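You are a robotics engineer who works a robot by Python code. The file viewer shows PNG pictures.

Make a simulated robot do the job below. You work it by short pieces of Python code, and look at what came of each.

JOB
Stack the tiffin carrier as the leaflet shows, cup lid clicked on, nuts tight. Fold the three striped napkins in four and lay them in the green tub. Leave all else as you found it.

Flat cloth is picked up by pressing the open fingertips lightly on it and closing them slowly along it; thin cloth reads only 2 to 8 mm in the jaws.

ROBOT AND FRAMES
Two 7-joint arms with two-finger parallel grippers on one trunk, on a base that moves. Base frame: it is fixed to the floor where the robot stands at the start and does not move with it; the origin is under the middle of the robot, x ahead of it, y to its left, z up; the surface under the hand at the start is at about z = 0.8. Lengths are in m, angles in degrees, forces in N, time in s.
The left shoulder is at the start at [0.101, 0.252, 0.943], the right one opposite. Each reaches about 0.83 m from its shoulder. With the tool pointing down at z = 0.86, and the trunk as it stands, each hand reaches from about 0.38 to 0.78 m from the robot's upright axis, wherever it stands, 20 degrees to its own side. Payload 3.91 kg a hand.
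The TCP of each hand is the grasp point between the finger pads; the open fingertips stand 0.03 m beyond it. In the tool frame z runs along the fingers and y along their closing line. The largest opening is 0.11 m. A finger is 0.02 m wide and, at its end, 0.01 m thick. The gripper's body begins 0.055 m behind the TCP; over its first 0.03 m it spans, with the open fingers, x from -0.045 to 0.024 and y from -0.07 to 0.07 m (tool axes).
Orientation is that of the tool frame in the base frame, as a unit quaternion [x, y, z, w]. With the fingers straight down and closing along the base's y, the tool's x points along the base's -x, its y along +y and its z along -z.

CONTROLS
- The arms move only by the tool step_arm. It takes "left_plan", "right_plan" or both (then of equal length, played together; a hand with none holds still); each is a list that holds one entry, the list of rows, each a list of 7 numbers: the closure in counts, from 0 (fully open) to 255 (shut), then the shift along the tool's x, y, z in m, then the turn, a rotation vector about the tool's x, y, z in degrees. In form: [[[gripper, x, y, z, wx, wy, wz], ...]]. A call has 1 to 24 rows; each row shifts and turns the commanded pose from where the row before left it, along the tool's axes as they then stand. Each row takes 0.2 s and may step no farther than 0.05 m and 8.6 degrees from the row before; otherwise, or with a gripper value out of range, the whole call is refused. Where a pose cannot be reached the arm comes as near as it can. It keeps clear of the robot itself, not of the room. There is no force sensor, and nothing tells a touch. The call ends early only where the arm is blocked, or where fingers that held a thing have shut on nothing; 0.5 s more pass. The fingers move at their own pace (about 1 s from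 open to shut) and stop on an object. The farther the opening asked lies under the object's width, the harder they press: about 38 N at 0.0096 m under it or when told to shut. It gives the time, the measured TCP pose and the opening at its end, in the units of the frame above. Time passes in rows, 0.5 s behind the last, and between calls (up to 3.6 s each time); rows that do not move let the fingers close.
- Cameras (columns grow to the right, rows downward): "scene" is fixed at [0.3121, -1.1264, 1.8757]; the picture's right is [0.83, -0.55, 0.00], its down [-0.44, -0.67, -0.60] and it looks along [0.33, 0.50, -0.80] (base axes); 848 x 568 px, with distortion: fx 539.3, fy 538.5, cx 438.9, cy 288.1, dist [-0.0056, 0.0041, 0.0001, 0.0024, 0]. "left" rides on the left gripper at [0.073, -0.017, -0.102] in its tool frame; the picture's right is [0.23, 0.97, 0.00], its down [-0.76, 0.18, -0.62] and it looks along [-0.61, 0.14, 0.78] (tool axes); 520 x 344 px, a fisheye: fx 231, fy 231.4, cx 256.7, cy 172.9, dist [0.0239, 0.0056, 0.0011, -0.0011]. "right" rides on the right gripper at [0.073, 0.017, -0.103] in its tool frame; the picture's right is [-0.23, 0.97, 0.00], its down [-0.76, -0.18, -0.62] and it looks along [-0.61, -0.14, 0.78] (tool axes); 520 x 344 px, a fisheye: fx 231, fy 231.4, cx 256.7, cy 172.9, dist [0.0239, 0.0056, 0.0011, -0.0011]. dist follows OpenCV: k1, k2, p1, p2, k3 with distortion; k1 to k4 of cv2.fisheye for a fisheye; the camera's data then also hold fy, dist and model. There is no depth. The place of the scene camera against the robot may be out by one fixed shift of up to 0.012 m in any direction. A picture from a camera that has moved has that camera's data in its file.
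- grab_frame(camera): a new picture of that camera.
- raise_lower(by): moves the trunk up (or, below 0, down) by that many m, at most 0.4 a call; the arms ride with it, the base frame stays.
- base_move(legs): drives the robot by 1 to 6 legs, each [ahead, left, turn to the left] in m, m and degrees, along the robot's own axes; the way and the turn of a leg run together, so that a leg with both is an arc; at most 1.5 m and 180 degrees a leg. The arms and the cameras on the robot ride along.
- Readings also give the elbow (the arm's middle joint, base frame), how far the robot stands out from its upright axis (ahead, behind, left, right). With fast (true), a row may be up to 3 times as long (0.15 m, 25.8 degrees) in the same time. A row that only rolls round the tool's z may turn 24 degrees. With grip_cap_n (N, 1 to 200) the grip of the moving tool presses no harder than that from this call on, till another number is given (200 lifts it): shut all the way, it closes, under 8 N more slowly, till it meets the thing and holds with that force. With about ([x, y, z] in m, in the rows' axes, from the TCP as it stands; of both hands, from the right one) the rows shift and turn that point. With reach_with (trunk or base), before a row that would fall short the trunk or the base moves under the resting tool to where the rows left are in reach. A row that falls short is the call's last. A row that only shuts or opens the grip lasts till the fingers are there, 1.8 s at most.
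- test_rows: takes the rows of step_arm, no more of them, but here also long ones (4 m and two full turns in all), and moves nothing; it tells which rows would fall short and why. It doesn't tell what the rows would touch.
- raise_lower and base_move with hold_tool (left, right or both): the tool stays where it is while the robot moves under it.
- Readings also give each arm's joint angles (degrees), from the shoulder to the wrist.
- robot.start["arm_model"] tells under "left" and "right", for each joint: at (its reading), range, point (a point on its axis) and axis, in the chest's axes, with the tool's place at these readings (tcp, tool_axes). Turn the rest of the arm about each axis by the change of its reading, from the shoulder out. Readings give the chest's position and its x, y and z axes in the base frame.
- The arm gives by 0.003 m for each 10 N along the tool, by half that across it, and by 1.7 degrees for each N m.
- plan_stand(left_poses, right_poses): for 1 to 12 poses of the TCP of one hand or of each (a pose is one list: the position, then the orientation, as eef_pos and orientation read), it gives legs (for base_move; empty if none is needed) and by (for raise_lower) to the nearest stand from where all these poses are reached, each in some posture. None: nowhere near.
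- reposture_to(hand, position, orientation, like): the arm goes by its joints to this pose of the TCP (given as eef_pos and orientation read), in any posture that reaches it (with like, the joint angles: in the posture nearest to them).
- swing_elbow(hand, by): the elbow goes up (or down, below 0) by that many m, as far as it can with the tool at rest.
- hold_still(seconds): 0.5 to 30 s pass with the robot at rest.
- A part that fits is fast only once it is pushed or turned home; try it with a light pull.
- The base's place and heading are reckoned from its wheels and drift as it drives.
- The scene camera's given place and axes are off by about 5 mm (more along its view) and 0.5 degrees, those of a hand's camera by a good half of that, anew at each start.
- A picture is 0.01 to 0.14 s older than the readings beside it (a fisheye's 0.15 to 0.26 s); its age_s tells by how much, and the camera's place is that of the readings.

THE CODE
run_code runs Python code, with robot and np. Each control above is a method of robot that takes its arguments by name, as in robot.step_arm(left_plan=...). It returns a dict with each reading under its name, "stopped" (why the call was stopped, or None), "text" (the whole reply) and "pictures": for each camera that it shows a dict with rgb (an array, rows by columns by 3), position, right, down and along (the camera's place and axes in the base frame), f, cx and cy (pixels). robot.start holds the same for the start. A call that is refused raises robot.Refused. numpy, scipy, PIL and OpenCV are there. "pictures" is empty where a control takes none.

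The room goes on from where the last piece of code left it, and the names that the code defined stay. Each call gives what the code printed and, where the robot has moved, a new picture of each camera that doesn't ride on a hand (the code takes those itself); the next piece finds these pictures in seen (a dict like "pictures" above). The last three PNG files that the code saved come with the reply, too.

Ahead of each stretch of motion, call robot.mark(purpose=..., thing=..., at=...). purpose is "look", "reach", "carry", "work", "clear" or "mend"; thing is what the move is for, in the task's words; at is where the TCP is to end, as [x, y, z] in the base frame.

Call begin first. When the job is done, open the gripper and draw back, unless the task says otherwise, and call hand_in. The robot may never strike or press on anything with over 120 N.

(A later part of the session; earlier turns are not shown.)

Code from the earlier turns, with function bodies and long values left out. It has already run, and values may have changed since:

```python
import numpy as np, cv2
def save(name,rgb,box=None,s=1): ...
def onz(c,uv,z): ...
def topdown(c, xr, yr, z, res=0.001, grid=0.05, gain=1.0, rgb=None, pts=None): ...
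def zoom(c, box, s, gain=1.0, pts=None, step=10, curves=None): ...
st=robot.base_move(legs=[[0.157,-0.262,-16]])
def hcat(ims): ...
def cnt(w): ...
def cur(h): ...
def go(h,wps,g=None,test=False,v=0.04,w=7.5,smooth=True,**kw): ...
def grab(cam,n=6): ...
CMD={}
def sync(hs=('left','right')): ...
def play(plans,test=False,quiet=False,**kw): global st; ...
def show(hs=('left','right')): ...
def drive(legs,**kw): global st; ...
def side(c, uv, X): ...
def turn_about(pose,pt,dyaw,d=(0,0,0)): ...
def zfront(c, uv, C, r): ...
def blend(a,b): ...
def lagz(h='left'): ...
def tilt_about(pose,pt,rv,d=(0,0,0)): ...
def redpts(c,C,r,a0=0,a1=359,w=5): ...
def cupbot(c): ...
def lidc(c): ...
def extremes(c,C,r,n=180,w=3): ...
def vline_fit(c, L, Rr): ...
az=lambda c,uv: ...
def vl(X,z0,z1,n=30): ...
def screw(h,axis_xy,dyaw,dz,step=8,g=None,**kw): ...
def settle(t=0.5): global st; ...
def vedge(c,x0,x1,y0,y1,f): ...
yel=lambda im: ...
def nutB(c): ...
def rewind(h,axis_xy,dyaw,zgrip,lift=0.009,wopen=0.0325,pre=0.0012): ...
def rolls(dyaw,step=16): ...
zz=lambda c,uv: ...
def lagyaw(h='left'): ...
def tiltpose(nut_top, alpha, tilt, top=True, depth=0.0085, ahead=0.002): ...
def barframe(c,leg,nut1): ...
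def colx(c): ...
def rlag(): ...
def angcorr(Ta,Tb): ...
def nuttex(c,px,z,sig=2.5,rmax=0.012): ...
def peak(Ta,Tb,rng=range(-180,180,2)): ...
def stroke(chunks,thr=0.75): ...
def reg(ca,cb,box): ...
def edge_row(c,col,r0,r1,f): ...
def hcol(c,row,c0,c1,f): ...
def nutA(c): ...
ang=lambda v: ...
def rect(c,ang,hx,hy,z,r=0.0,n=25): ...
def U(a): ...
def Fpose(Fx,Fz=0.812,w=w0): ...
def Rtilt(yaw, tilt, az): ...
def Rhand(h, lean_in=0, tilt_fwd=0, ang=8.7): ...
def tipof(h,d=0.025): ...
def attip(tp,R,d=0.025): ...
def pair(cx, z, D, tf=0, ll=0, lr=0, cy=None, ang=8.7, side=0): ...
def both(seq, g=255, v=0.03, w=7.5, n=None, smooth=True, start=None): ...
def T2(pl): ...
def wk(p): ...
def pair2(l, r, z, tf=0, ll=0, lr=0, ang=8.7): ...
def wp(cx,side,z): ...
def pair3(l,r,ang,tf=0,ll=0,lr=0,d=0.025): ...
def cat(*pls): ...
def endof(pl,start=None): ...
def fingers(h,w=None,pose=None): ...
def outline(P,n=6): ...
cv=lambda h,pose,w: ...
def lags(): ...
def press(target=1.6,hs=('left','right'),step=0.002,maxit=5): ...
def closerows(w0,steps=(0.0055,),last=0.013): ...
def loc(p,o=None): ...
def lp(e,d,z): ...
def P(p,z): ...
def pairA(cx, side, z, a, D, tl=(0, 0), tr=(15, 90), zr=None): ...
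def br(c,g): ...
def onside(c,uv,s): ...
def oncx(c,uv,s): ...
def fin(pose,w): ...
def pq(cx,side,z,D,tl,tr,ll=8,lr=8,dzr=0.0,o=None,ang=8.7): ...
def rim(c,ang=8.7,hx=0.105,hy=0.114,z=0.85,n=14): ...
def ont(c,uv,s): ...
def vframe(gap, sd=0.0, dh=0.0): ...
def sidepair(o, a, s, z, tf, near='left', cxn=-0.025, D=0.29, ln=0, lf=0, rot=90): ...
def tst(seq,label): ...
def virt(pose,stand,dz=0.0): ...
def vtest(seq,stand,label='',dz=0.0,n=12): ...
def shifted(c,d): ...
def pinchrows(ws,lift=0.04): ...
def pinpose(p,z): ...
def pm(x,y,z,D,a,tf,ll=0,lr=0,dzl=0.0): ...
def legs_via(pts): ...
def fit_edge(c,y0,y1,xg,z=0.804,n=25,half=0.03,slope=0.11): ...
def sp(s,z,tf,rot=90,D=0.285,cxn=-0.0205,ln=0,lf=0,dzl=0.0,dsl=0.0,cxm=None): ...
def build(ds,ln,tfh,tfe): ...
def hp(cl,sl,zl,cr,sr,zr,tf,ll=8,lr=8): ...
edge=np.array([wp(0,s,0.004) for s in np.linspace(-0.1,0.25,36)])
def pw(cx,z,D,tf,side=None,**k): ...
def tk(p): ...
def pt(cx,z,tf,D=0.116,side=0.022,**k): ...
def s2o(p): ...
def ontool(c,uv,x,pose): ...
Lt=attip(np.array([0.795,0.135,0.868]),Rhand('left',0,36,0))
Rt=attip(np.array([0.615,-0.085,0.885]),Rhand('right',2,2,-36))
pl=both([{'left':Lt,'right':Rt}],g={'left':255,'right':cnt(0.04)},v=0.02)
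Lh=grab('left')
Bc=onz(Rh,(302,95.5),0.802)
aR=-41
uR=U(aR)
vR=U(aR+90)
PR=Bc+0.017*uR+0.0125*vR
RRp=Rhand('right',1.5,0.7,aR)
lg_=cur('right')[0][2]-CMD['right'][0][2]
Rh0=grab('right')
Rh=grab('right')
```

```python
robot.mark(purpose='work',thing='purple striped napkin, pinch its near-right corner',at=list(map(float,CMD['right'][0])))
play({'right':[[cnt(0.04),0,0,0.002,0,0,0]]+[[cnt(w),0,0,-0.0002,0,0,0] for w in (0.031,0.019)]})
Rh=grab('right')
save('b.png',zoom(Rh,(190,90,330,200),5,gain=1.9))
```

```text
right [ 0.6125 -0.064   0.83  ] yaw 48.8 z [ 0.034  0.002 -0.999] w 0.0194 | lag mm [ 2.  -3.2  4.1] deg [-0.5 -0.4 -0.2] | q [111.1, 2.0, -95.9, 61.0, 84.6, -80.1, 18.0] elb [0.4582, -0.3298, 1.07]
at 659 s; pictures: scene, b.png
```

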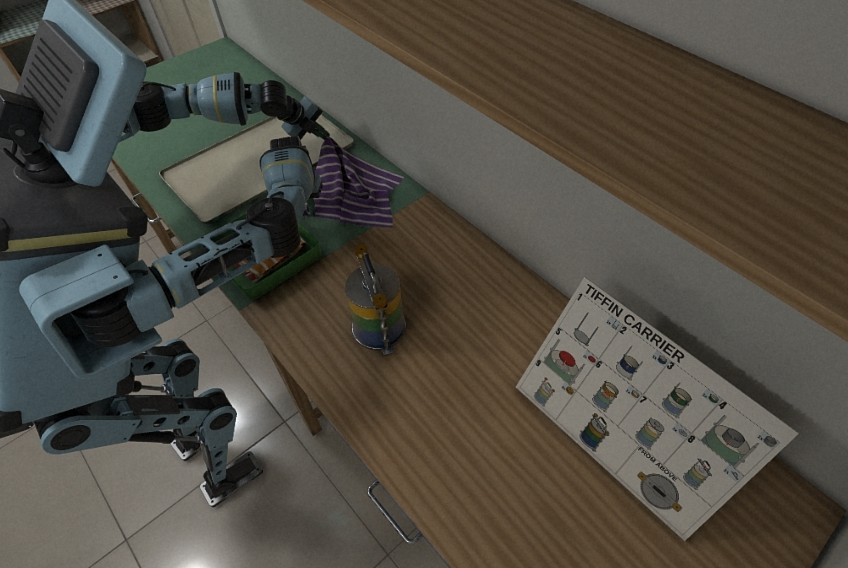

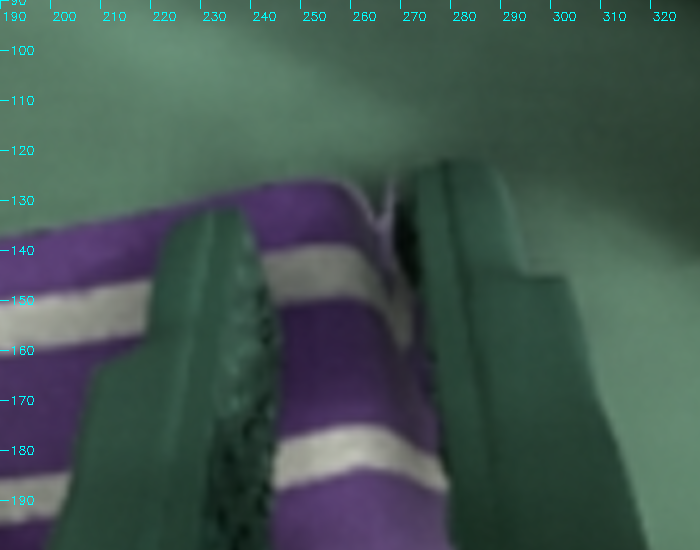

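```python
rows=[[255,0,0,-0.0003,0,0,0]]+[[255,0,0,-0.055*k,0,0,0] for k in (0.15,0.3,0.35,0.2)]
play({'right':rows}); show(('right',))
Rh=grab('right')
save('b.png',zoom(Rh,(170,80,340,200),5,gain=1.9))
print(np.linalg.norm(tipof('left')-tipof('right')))
```

```text
right [ 0.6088 -0.0624  0.8808] yaw 48.8 z [ 0.024  0.011 -1.   ] w 0.0023 | lag mm [-0.2 -0.9 -0.4] deg [-0.1  0.2 -0.2] | q [114.8, 3.3, -92.4, 64.3, 86.7, -85.0, 19.3] elb [0.4608, -0.3371, 1.093]
right [ 0.6088 -0.0624  0.8808] yaw 48.8 z [ 0.024  0.011 -1.   ] w 0.0023 | lag mm [-0.2 -0.9 -0.4] deg [-0.1  0.2 -0.2] | q [114.8, 3.3, -92.4, 64.3, 86.7, -85.0, 19.3] elb [0.4608, -0.3371, 1.093]
0.27045923880965933
at 665 s; pictures: scene, b.png
```

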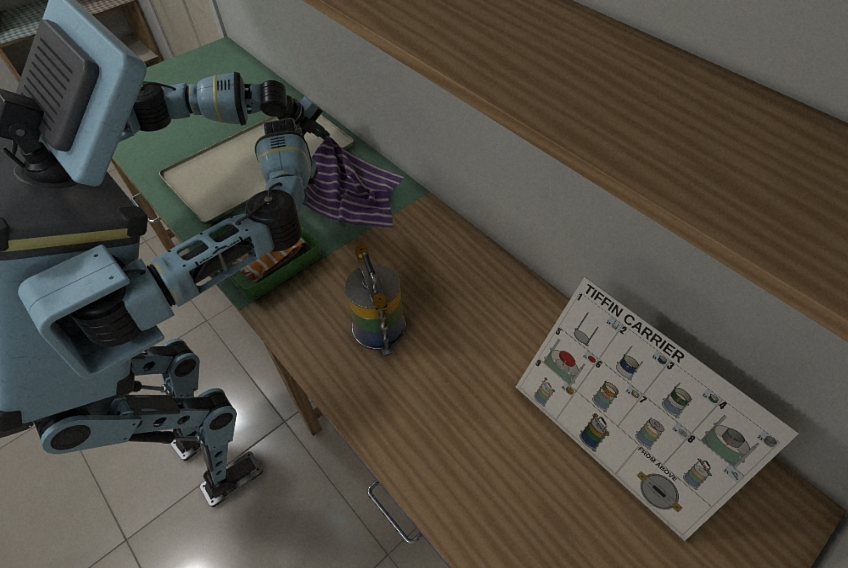

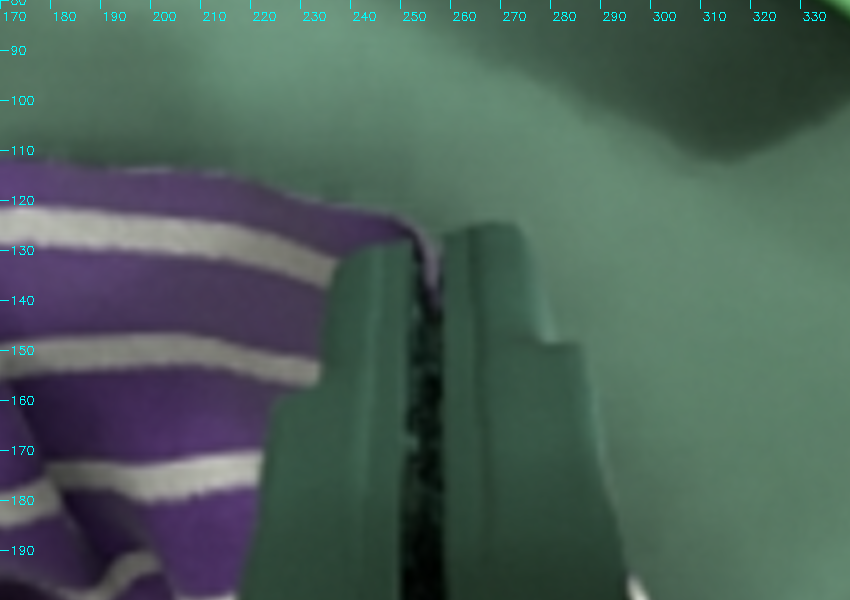

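```python
def pm2(x,y,z,D,a,al,tl,tr):
    m=np.array([x,y,z]); n=U(a+90)
    return {'left':attip(m+n*D/2,Rhand('left',0,tl,al)),'right':attip(m-n*D/2,Rhand('right',0,tr,a))}
sq=[pm2(0.675,0.005,0.95,0.274,-28,-5,30,8),pm2(0.635,-0.04,1.075,0.276,-10,-2,22,14),pm2(0.60,-0.065,1.145,0.278,0,2,18,15),pm2(0.555,-0.085,1.18,0.278,7,7,15,15)]
pl=both(sq,v=0.033)
robot.mark(purpose='carry',thing='purple striped napkin, to the free part of the counter',at=list(map(float,sq[-1]['left'][0])))
if T2(pl):
    play(pl); settle(1.0); show()
Lh=grab('left');Rh=grab('right')
save('a.png',hcat([br(Lh,1.5),br(Rh,1.5)]))
```

```text
15 rows: every row is in reach
left [0.5312 0.0524 1.2044] yaw -83.2 z [ 0.257  0.027 -0.966] w 0.0023 | lag mm [-0.4  0.2  0.3] deg [-0.2  0.  -0.2] | q [146.4, 29.1, -81.3, 89.8, 101.8, -104.7, -26.9] elb [0.321, 0.28, 1.2648]
right [ 0.5653 -0.2239  1.2037] yaw 96.9 z [ 0.256  0.035 -0.966] w 0.0023 | lag mm [-0.2 -0.1 -0.4] deg [ 0.2  0.  -0.1] | q [147.6, 29.7, -83.2, 89.9, 102.7, -103.5, -27.6] elb [0.4099, -0.495, 1.2689]
left [0.5312 0.0523 1.2043] yaw -83.2 z [ 0.255  0.028 -0.966] w 0.0023 | lag mm [-0.4  0.1  0.2] deg [-0.2  0.1 -0.2] | q [146.4, 29.1, -81.3, 89.8, 101.8, -104.7, -26.9] elb [0.321, 0.28, 1.2648]
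right [ 0.5653 -0.224   1.2037] yaw 96.9 z [ 0.256  0.035 -0.966] w 0.0023 | lag mm [-0.2 -0.2 -0.4] deg [ 0.2  0.  -0.1] | q [147.6, 29.7, -83.2, 89.9, 102.7, -103.5, -27.6] elb [0.4099, -0.495, 1.2689]
at 672 s; pictures: scene, a.png
```

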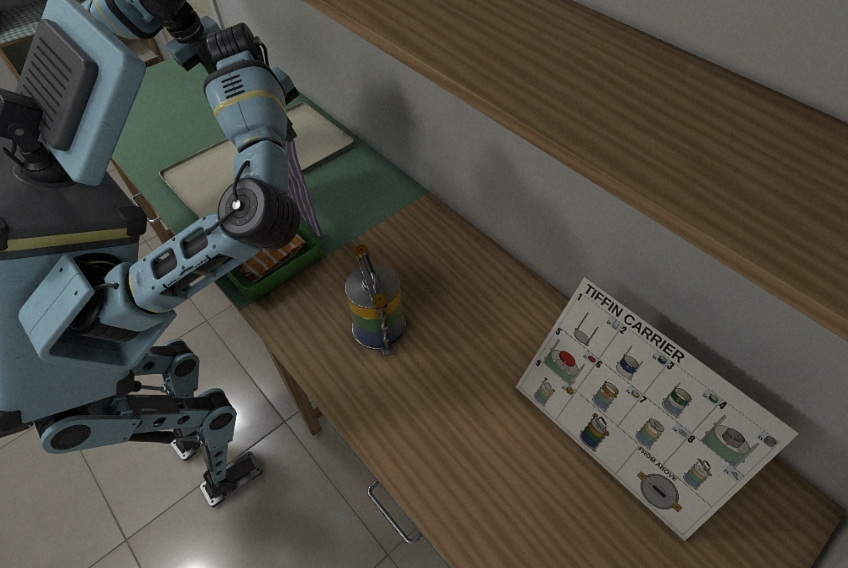

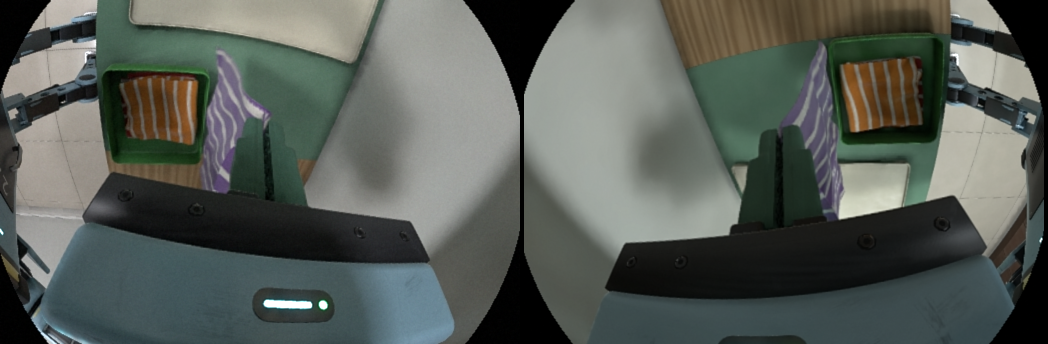

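```python
robot.mark(purpose='carry',thing='purple striped napkin, to the free part of the counter',at=[0.48,-0.69,1.2])
drive(legs_via([(-0.13,-0.28,7.5),(-0.020,-0.905,7.5)])); settle(1.0); sync(); show(); print(st['robot x, y, heading'])
Lh=grab('left');Rh=grab('right');Sh=grab('scene')
print(fit_edge(Lh,-1.03,-0.66,0.397),fit_edge(Rh,-1.03,-0.55,0.397))
save('a.png',hcat([br(Lh,1.5),br(Rh,1.5)]))
save('b.png',hcat([topdown(Lh,(0.30,0.90),(-1.15,-0.40),0.804,res=0.0012,gain=1.5,pts=edge[::3]),topdown(Rh,(0.30,0.90),(-1.15,-0.40),0.804,res=0.0012,gain=1.5,pts=edge[::3])]))
```

```text
[-0.0229, -0.8978, 7.3] None
left [ 0.4709 -0.6949  1.204 ] yaw -82.7 z [ 0.258  0.029 -0.966] w 0.0023 | lag mm [0. 0. 0.] deg [0. 0. 0.] | q [146.4, 29.1, -81.3, 89.7, 101.8, -104.7, -26.9] elb [0.259, -0.469, 1.2641]
right [ 0.5073 -0.9707  1.2039] yaw 97.4 z [ 0.256  0.036 -0.966] w 0.0023 | lag mm [0. 0. 0.] deg [0. 0. 0.] | q [147.6, 29.7, -83.1, 89.9, 102.7, -103.5, -27.6] elb [0.354, -1.2429, 1.2689]
[-0.023, -0.8976, 7.3]
(np.float64(0.3960647068607067), np.float64(5.74149139657796), np.int64(25), np.float64(0.0003642378766262941)) (np.float64(0.3960360745454546), np.float64(6.010114910409599), np.int64(23), np.float64(0.0006904981875686441))
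at 680 s; pictures: scene, a.png, b.png
```

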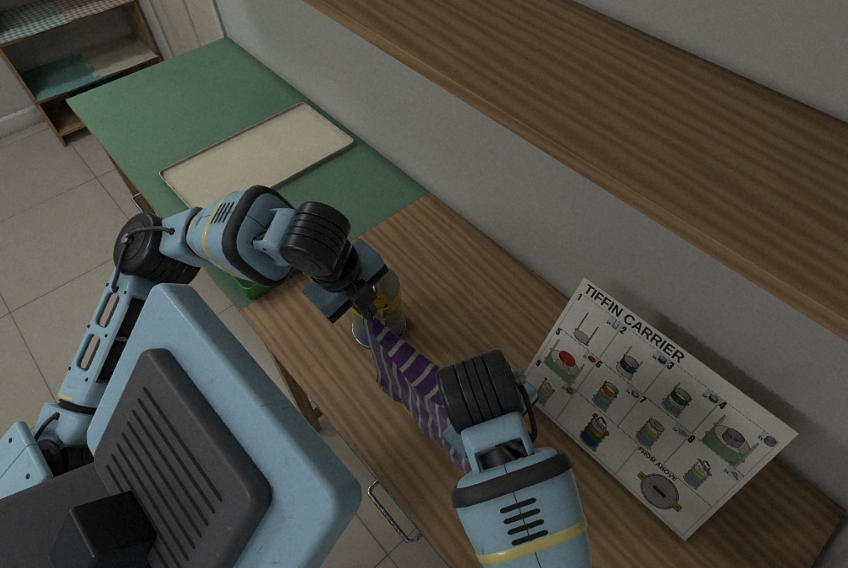

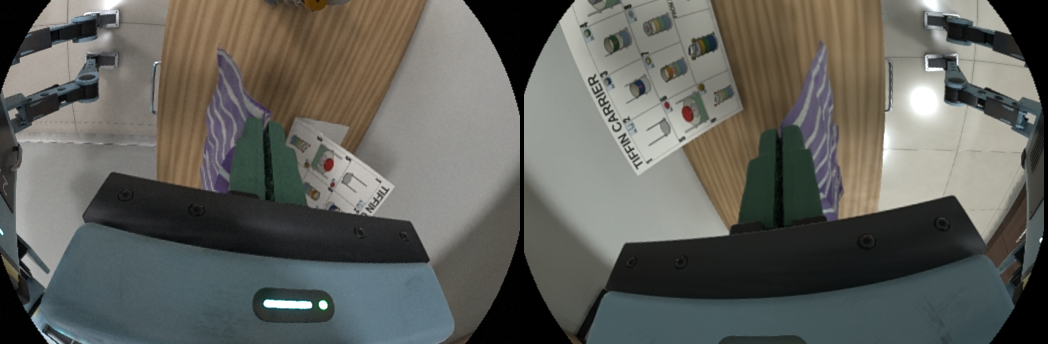

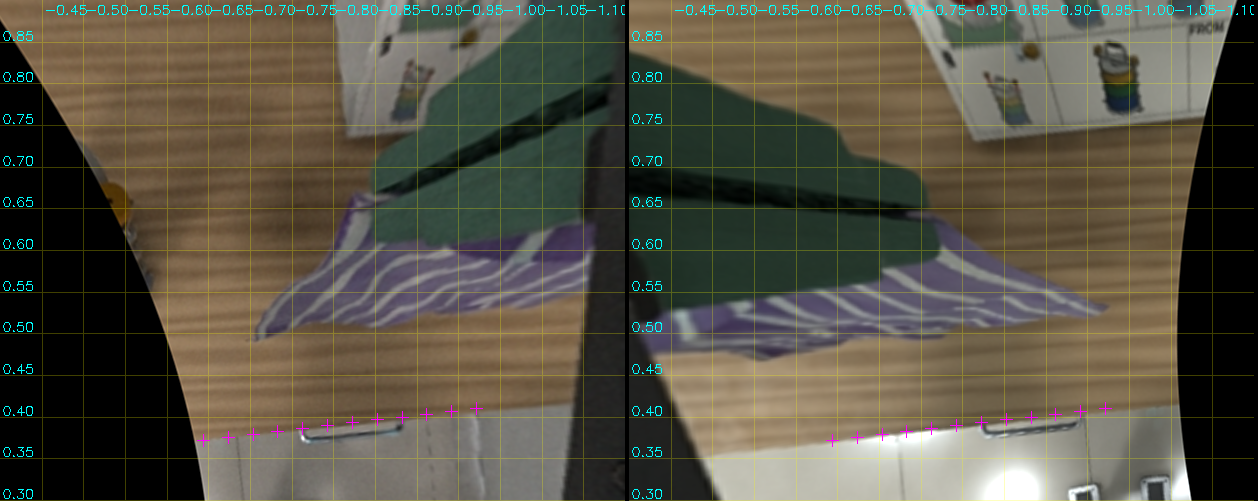

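```python
AW=5.9; WO=np.array([0.396,-0.872,0.80]); EX=U(AW); EY=U(AW+90)
print(wk(np.array([-0.023,-0.8976,0.8])),wk(tipof('left')),wk(tipof('right')))
kw=dict(cxn=-0.016,D=0.279); kr=dict(D=0.279)
sq1=[sp(0.02,0.365,12,rot=22,cxm=0.108,lf=4,**kr),sp(-0.008,0.35,8,rot=45,cxm=0.118,lf=9,**kr),sp(-0.036,0.335,8,rot=68,lf=14,**kw),sp(-0.055,0.312,8,lf=18,**kw)]
sq2=[sp(-0.048,0.277,9,lf=18,**kw),sp(0.012,0.227,15,lf=17,**kw),sp(0.082,0.172,20,lf=16,**kw),sp(0.145,0.125,20,lf=15,**kw)]
sq3=[sp(0.09,0.12,20,lf=13,**kw),sp(0.03,0.09,20,lf=11,**kw),sp(0.0,0.055,20,lf=8,**kw)]
print(T2(both(sq1+sq2+sq3,n=24,smooth=False)))
pl=both(sq1,v=0.022,w=6)
robot.mark(purpose='carry',thing='purple striped napkin, turned for the first fold',at=list(map(float,sq1[-1]['left'][0])))
if T2(pl):
    play(pl); settle(1.5); show()
Lh=grab('left');Rh=grab('right');Sh=grab('scene')
save('a.png',hcat([zoom(Lh,(200,30,300,200),4,gain=1.7),zoom(Rh,(240,70,340,240),4,gain=1.7),zoom(Sh,(410,380,510,550),4,gain=1.7)]))
```

```text
[-0.4194  0.0176  0.    ] [0.0992 0.1685 0.3799] [ 0.107  -0.1094  0.3798]
24 rows: every row is in reach
True
17 rows: every row is in reach
left [ 0.3858 -0.9319  1.1368] yaw 5.9 z [-0.019  0.135 -0.991] w 0.0023 | lag mm [-0.3 -0.1  0. ] deg [-0.2  0.3 -0. ] | q [152.8, -5.8, -93.0, 77.5, 123.8, -99.1, 81.3] elb [0.2889, -0.6668, 1.3009]
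right [ 0.6557 -0.9039  1.1359] yaw -176.7 z [ 0.295  0.168 -0.941] w 0.0023 | lag mm [-0.2 -0.1  0.4] deg [ 0.2 -0.1  0.1] | q [135.1, 13.1, -82.9, 54.9, 90.2, -89.5, -134.5] elb [0.3951, -1.144, 1.2149]
left [ 0.3859 -0.9316  1.1371] yaw 5.8 z [-0.017  0.133 -0.991] w 0.0023 | lag mm [-0.2  0.2  0.3] deg [-0.3  0.2 -0.1] | q [152.8, -5.7, -93.0, 77.6, 123.8, -99.0, 81.2] elb [0.2882, -0.6659, 1.301]
right [ 0.6556 -0.9042  1.1359] yaw -176.8 z [ 0.295  0.168 -0.941] w 0.0023 | lag mm [-0.3 -0.4  0.4] deg [ 0.3 -0.1 -0.1] | q [135.1, 13.1, -82.9, 54.9, 90.2, -89.5, -134.4] elb [0.3951, -1.144, 1.2149]
at 686 s; pictures: scene, a.png
```

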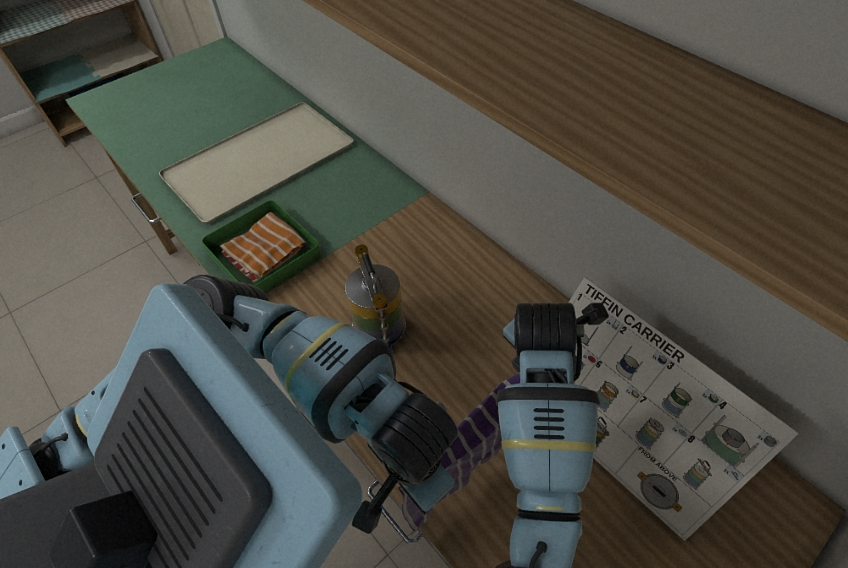

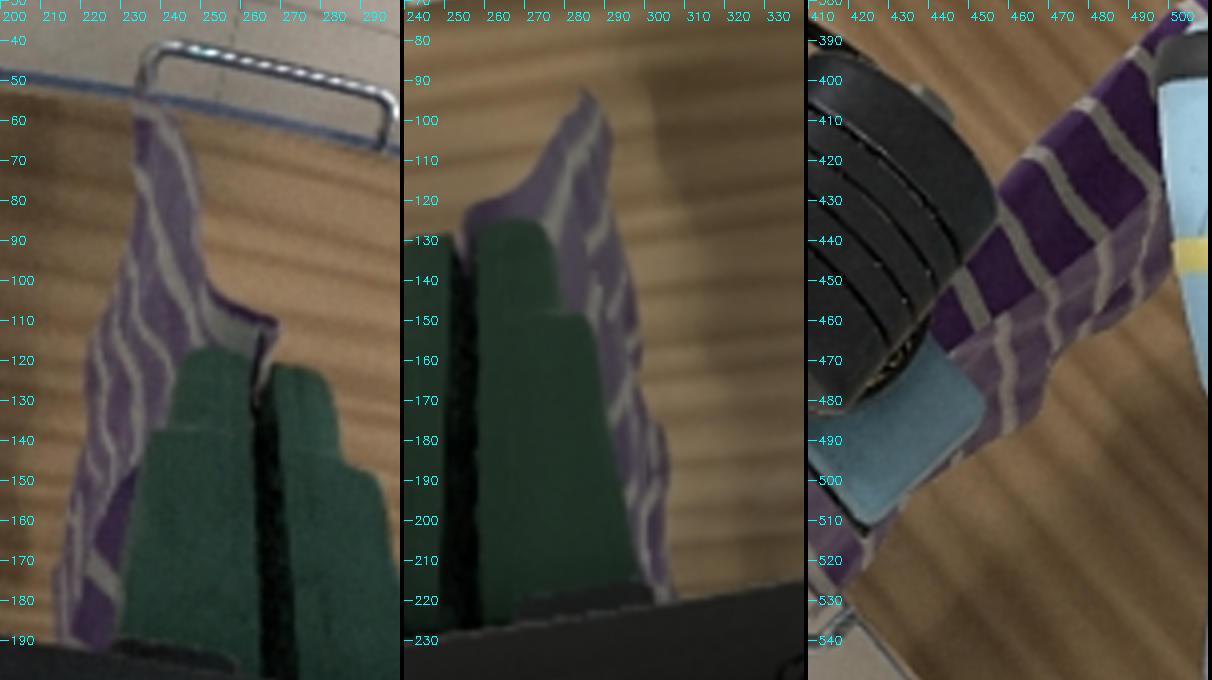

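```python
n_=wk(onz(Lh,(234,55),0.835)); f_=wk(onz(Rh,(285,92),0.835)); print(n_,f_)
dcx=float(np.clip(-0.028-n_[0],-0.010,0.004)); print(dcx)
kw=dict(cxn=-0.016+dcx,D=0.279); kw2=dict(cxn=-0.016+dcx*0.7,D=0.279)
sq2=[sp(-0.053,0.302,8,lf=18,**kw),sp(-0.046,0.277,9,lf=18,**kw),sp(0.012,0.228,15,lf=17,**kw2),sp(0.082,0.173,20,lf=16,**kw2),sp(0.147,0.126,20,lf=15,**kw2)]
sq2[0]['v']=0.005; sq2[1]['v']=0.015
pl=both(sq2,v=0.022)
robot.mark(purpose='work',thing='purple striped napkin, first fold',at=list(map(float,sq2[-1]['left'][0])))
if T2(pl):
    play(pl); settle(0.7); show()
Lh=grab('left');Rh=grab('right');Sh=grab('scene')
save('a.png',hcat([br(Lh,1.5),br(Rh,1.5)]))
save('b.png',hcat([topdown(Lh,(0.32,0.74),(-0.98,-0.62),0.804,res=0.0007,gain=1.5,pts=[wp(0,s,0) for s in np.linspace(-0.1,0.2,7)]),topdown(Rh,(0.32,0.74),(-0.98,-0.62),0.804,res=0.0007,gain=1.5)]))
```

```text
[-0.0127 -0.0597  0.035 ] [ 0.2862 -0.0498  0.035 ]
-0.01
18 rows: every row is in reach
left [ 0.3584 -0.7367  0.9497] yaw 5.7 z [-0.038  0.337 -0.941] w 0.0023 | lag mm [-0.5 -0.1  0.2] deg [-0.2  0.3 -0.2] | q [143.5, 18.4, -113.8, 116.0, 105.5, -86.5, 87.9] elb [0.2981, -0.5221, 1.243]
right [ 0.6299 -0.7091  0.9491] yaw -179.5 z [ 0.228  0.358 -0.905] w 0.0023 | lag mm [-0.  -0.8  0.4] deg [ 0.2 -0.3 -0.1] | q [117.0, -10.3, -84.3, 36.8, 85.9, -67.4, -129.2] elb [0.3831, -1.0089, 1.1111]
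left [ 0.3584 -0.7364  0.9497] yaw 5.7 z [-0.038  0.337 -0.941] w 0.0023 | lag mm [-0.5  0.2  0.2] deg [-0.2  0.3 -0.2] | q [143.5, 18.4, -113.8, 116.1, 105.5, -86.5, 87.9] elb [0.2981, -0.5221, 1.243]
right [ 0.6297 -0.7088  0.949 ] yaw -179.5 z [ 0.228  0.358 -0.905] w 0.0023 | lag mm [-0.2 -0.5  0.3] deg [ 0.2 -0.3 -0.1] | q [117.0, -10.3, -84.3, 36.8, 85.9, -67.4, -129.2] elb [0.3831, -1.0089, 1.1111]
at 691 s; pictures: scene, a.png, b.png
```

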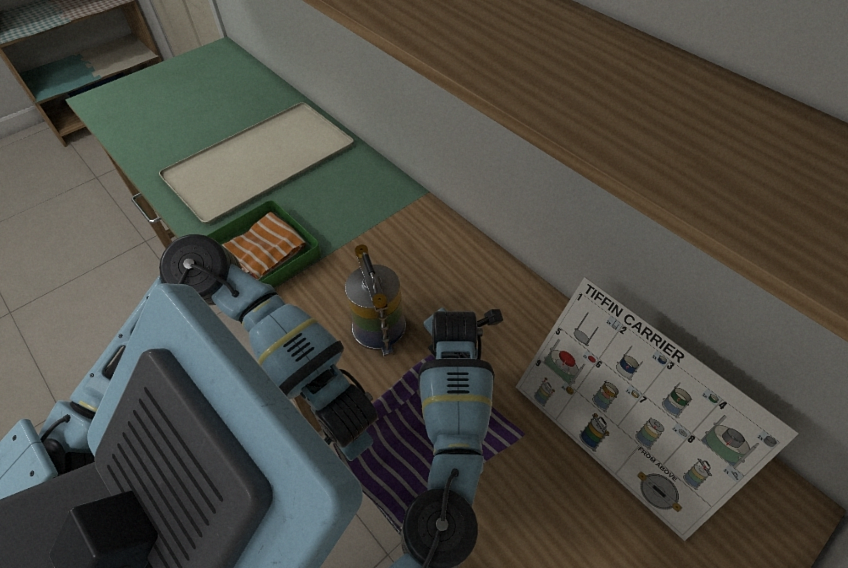

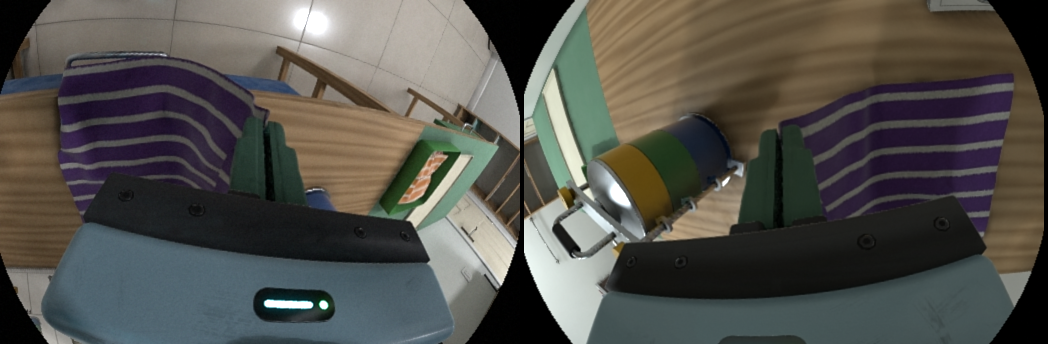

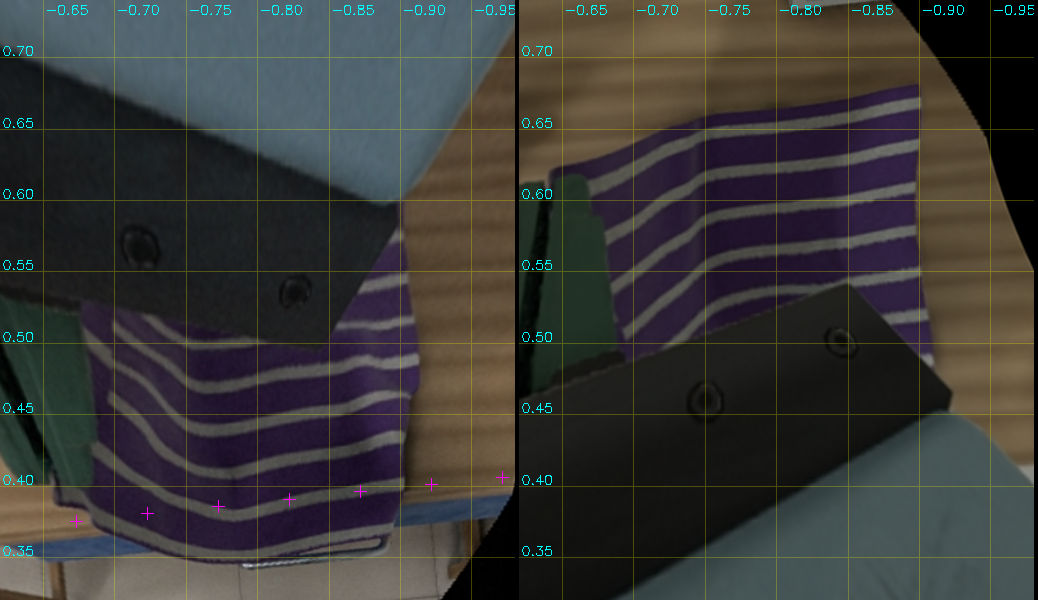

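```python
kw=dict(cxn=-0.016,D=0.281)
sq3=[sp(0.095,0.122,19,lf=13,dsl=0.002,**kw),sp(0.035,0.098,17,lf=11,dsl=0.005,**kw),sp(0.003,0.072,15,lf=9,dsl=0.008,**kw),sp(-0.008,0.056,15,lf=8,dsl=0.008,**kw)]
sq3[-1]['v']=0.012
pl=both(sq3,v=0.022)
robot.mark(purpose='work',thing='purple striped napkin, first fold',at=list(map(float,sq3[-1]['left'][0])))
if T2(pl):
    play(pl); settle(0.5); show()
Lh=grab('left');Rh=grab('right');Sh=grab('scene')
save('a.png',zoom(Sh,(400,370,540,510),6,gain=1.9))
save('b.png',hcat([zoom(Lh,(170,60,400,220),2.6,gain=1.9),zoom(Rh,(130,60,360,220),2.6,gain=1.9)]))
```

```text
11 rows: every row is in reach
left [ 0.3803 -0.8805  0.8804] yaw 5.9 z [-0.027  0.261 -0.965] w 0.0023 | lag mm [-0.4 -0.4  0.3] deg [0.2 0.  0. ] | q [131.4, -4.2, -112.4, 94.7, 102.8, -81.4, 92.2] elb [0.339, -0.6491, 1.182]
right [ 0.6577 -0.8594  0.8801] yaw -176.1 z [ 0.109  0.268 -0.957] w 0.0023 | lag mm [0.1 0.  0.2] deg [-0.1  0.1  0. ] | q [111.0, 8.4, -85.4, 48.3, 88.4, -72.0, -138.9] elb [0.4062, -1.115, 1.0779]
left [ 0.3803 -0.8806  0.8807] yaw 5.9 z [-0.027  0.259 -0.966] w 0.0023 | lag mm [-0.4 -0.5  0.6] deg [0.1 0.  0. ] | q [131.4, -4.1, -112.3, 94.8, 102.8, -81.4, 92.2] elb [0.339, -0.6491, 1.182]
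right [ 0.6579 -0.8597  0.8801] yaw -176.2 z [ 0.111  0.268 -0.957] w 0.0023 | lag mm [ 0.3 -0.3  0.2] deg [-0.1  0.   0. ] | q [111.0, 8.4, -85.4, 48.3, 88.4, -72.0, -138.9] elb [0.4062, -1.115, 1.0779]
at 694 s; pictures: scene, a.png, b.png
```

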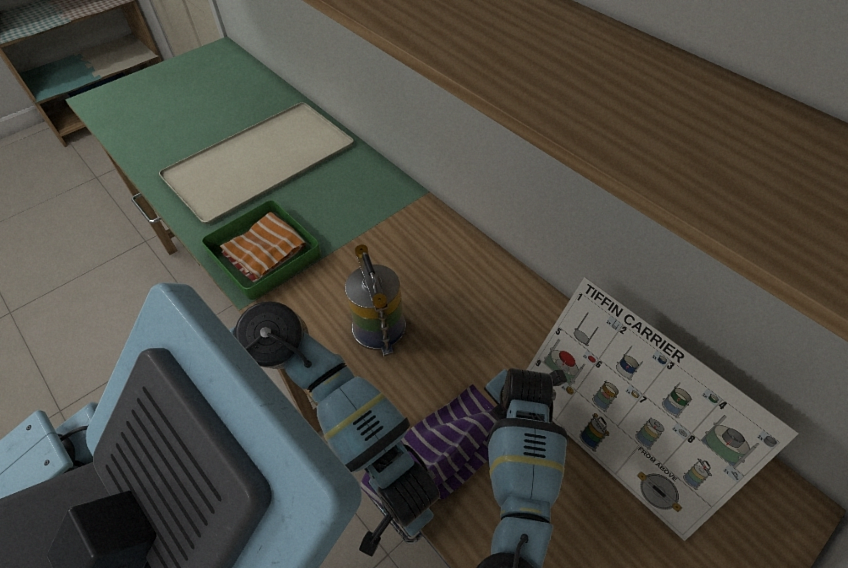

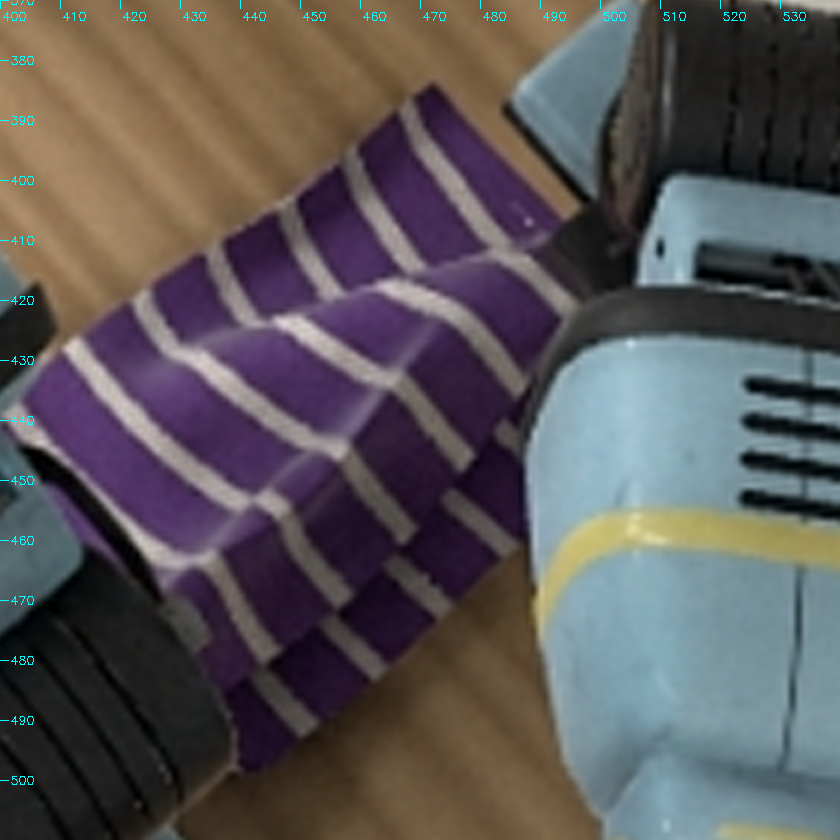

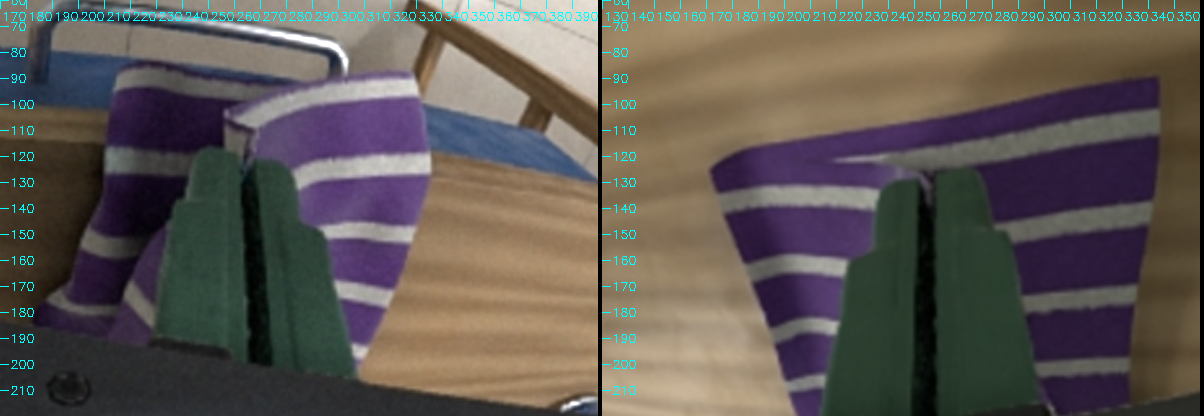

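```python
for nm,c,uv,zs in (('hem s2',Lh,(206.5,121),(0.805,)),('crease s2',Lh,(332,122),(0.81,0.82)),('crease s3',Lh,(326,150),(0.81,0.82)),('far hem',Rh,(339,89),(0.802,)),('far crease',Rh,(170,127),(0.81,0.82)),('cr s2',Rh,(185,163),(0.81,0.82))):
    print(nm,[wk(onz(c,uv,z)).round(3).tolist() for z in zs])
for nm,L,z in (('crease',[(468,387),(448,403),(423,419),(411,427)],0.815),('hem',[(486,462),(475,472),(463,483),(452,493)],0.802),('edge',[(487,435),(478,447),(468,459),(457,470),(445,480)],0.825)):
    print(nm,[wk(onz(Sh,uv,z))[:2].round(3).tolist() for uv in L])
```

```text
hem s2 [[0.002, -0.029, 0.005]]
crease s2 [[-0.012, 0.087, 0.01], [-0.016, 0.079, 0.02]]
crease s3 [[0.021, 0.095, 0.01], [0.014, 0.086, 0.02]]
far hem [[0.283, -0.06, 0.002]]
far crease [[0.274, 0.094, 0.01], [0.277, 0.084, 0.02]]
cr s2 [[0.234, 0.092, 0.01], [0.239, 0.084, 0.02]]
crease [[0.277, 0.127], [0.219, 0.126], [0.156, 0.131], [0.126, 0.133]]
hem [[0.2, -0.016], [0.169, -0.017], [0.137, -0.018], [0.108, -0.019]]
edge [[0.232, 0.019], [0.201, 0.012], [0.17, 0.006], [0.139, 0.003], [0.108, 0.003]]
at 694 s; pictures: none, as the robot has not moved
```

```python
s0=sp(-0.009,0.057,15,lf=8,dsl=0.008,**kw)
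p1=both([s0],g=cnt(0.03),smooth=False,n=3)
sq=[sp(-0.012,0.085,14,lf=8,dsl=0.012,**kw),sp(-0.012,0.115,12,lf=8,dsl=0.04,**kw),
    {'left':attip(wp(0.035,0.085,0.135),Rhand('left',6,20,AW+45)),'right':attip(wp(0.19,-0.055,0.135),Rhand('right',2,20,AW+45))},
    {'left':attip(wp(0.085,0.105,0.12),Rhand('left',8,30,AW)),'right':attip(wp(0.085,-0.055,0.12),Rhand('right',8,30,AW))}]
sq[0]['v']=0.015
p2=both(sq,g=cnt(0.03),v=0.035,start=endof(p1))
for h in p2:
    for r in p2[h][5:]: r[0]=cnt(0.06)
pl=cat(p1,p2); print(len(pl['left']))
robot.mark(purpose='clear',thing='purple striped napkin, folded in half',at=list(map(float,sq[-1]['left'][0])))
if T2(pl):
    play(pl); settle(0.5); show()
Lh=grab('left');Rh=grab('right');Sh=grab('scene')
save('a.png',hcat([br(Lh,1.6),br(Rh,1.6)]))
save('b.png',hcat([topdown(Lh,(0.32,0.74),(-0.98,-0.70),0.806,res=0.0007,gain=1.7,pts=[wp(0,s,0) for s in np.linspace(-0.1,0.2,7)]),topdown(Rh,(0.32,0.74),(-0.98,-0.70),0.806,res=0.0007,gain=1.7),topdown(Sh,(0.32,0.74),(-0.955,-0.675),0.804,res=0.0007,gain=1.7)]))
```

```text
21
21 rows: every row is in reach
left [ 0.4564 -0.757   0.9415] yaw -88.0 z [ 0.505 -0.084 -0.859] w 0.0604 | lag mm [-0.7 -0.4  0.1] deg [0.2 0.1 0.1] | q [141.9, 28.1, -118.1, 121.8, 66.0, -58.9, 9.0] elb [0.2782, -0.47, 1.2261]
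right [ 0.4746 -0.9227  0.9416] yaw 99.8 z [ 0.477  0.19  -0.858] w 0.06 | lag mm [0.4 0.  0.2] deg [ 0.1  0.1 -0.1] | q [115.7, 35.2, -89.5, 123.3, 57.6, -82.0, -0.4] elb [0.3832, -1.268, 1.1039]
left [ 0.4565 -0.7569  0.9413] yaw -87.9 z [ 0.505 -0.084 -0.859] w 0.0604 | lag mm [-0.6 -0.3 -0.1] deg [0.1 0.2 0.2] | q [141.9, 28.1, -118.1, 121.7, 66.0, -59.0, 9.1] elb [0.2782, -0.47, 1.2261]
right [ 0.4747 -0.9227  0.9415] yaw 99.8 z [ 0.477  0.19  -0.858] w 0.06 | lag mm [0.5 0.  0.1] deg [ 0.1  0.1 -0.1] | q [115.7, 35.2, -89.4, 123.3, 57.7, -81.9, -0.5] elb [0.3832, -1.268, 1.1039]
at 700 s; pictures: scene, a.png, b.png
```

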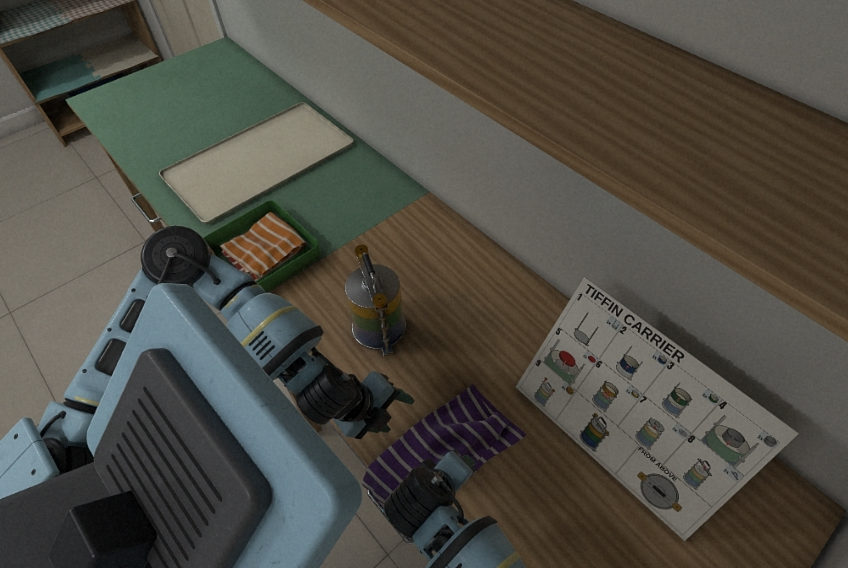

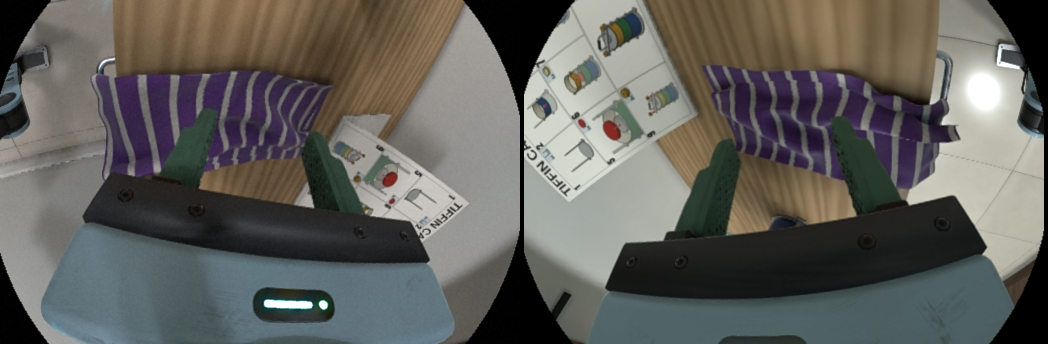

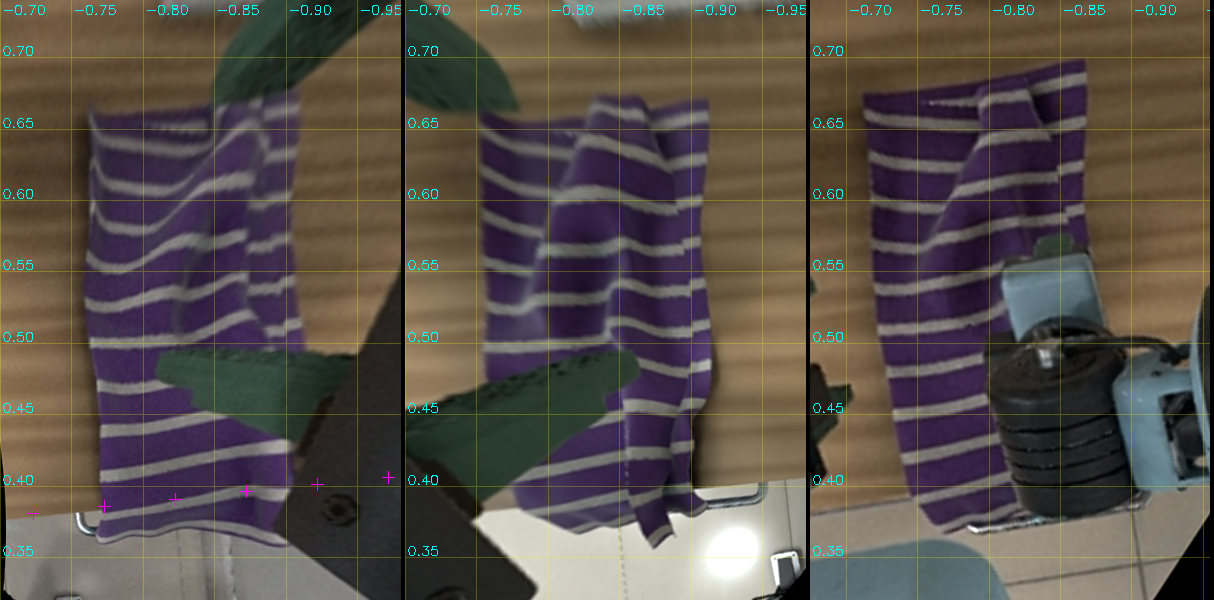

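```python
Lh1,Rh1=Lh,Rh
robot.mark(purpose='reach',thing='purple striped napkin, its overhanging short side',at=list(map(float,wp(-0.035,0.09,0.0))))
drive([[-0.095,0,0]]); settle(0.6); sync(); show(); print(st['robot x, y, heading'])
Lh=grab('left');Rh=grab('right');Sh=grab('scene')
save('a.png',hcat([zoom(Lh,(150,40,390,190),2.6,gain=2.0),zoom(Rh,(130,40,370,190),2.6,gain=2.0)]))
save('b.png',zoom(Sh,(350,370,530,550),5.5,gain=2.0))
save('c.png',zoom(Rh1,(165,50,450,200),4,gain=2.0))
```

```text
[-0.1146, -0.9076, 6.9] None
left [ 0.3634 -0.769   0.9416] yaw -87.9 z [ 0.504 -0.085 -0.86 ] w 0.0604 | lag mm [0. 0. 0.] deg [0. 0. 0.] | q [141.9, 28.1, -118.1, 121.7, 66.0, -59.0, 9.1] elb [0.1851, -0.4821, 1.2259]
right [ 0.3815 -0.935   0.9417] yaw 99.8 z [ 0.476  0.191 -0.858] w 0.06 | lag mm [0. 0. 0.] deg [0. 0. 0.] | q [115.7, 35.3, -89.4, 123.3, 57.7, -81.9, -0.5] elb [0.2888, -1.2799, 1.104]
[-0.115, -0.9076, 6.9]
at 702 s; pictures: scene, a.png, b.png, c.png
```

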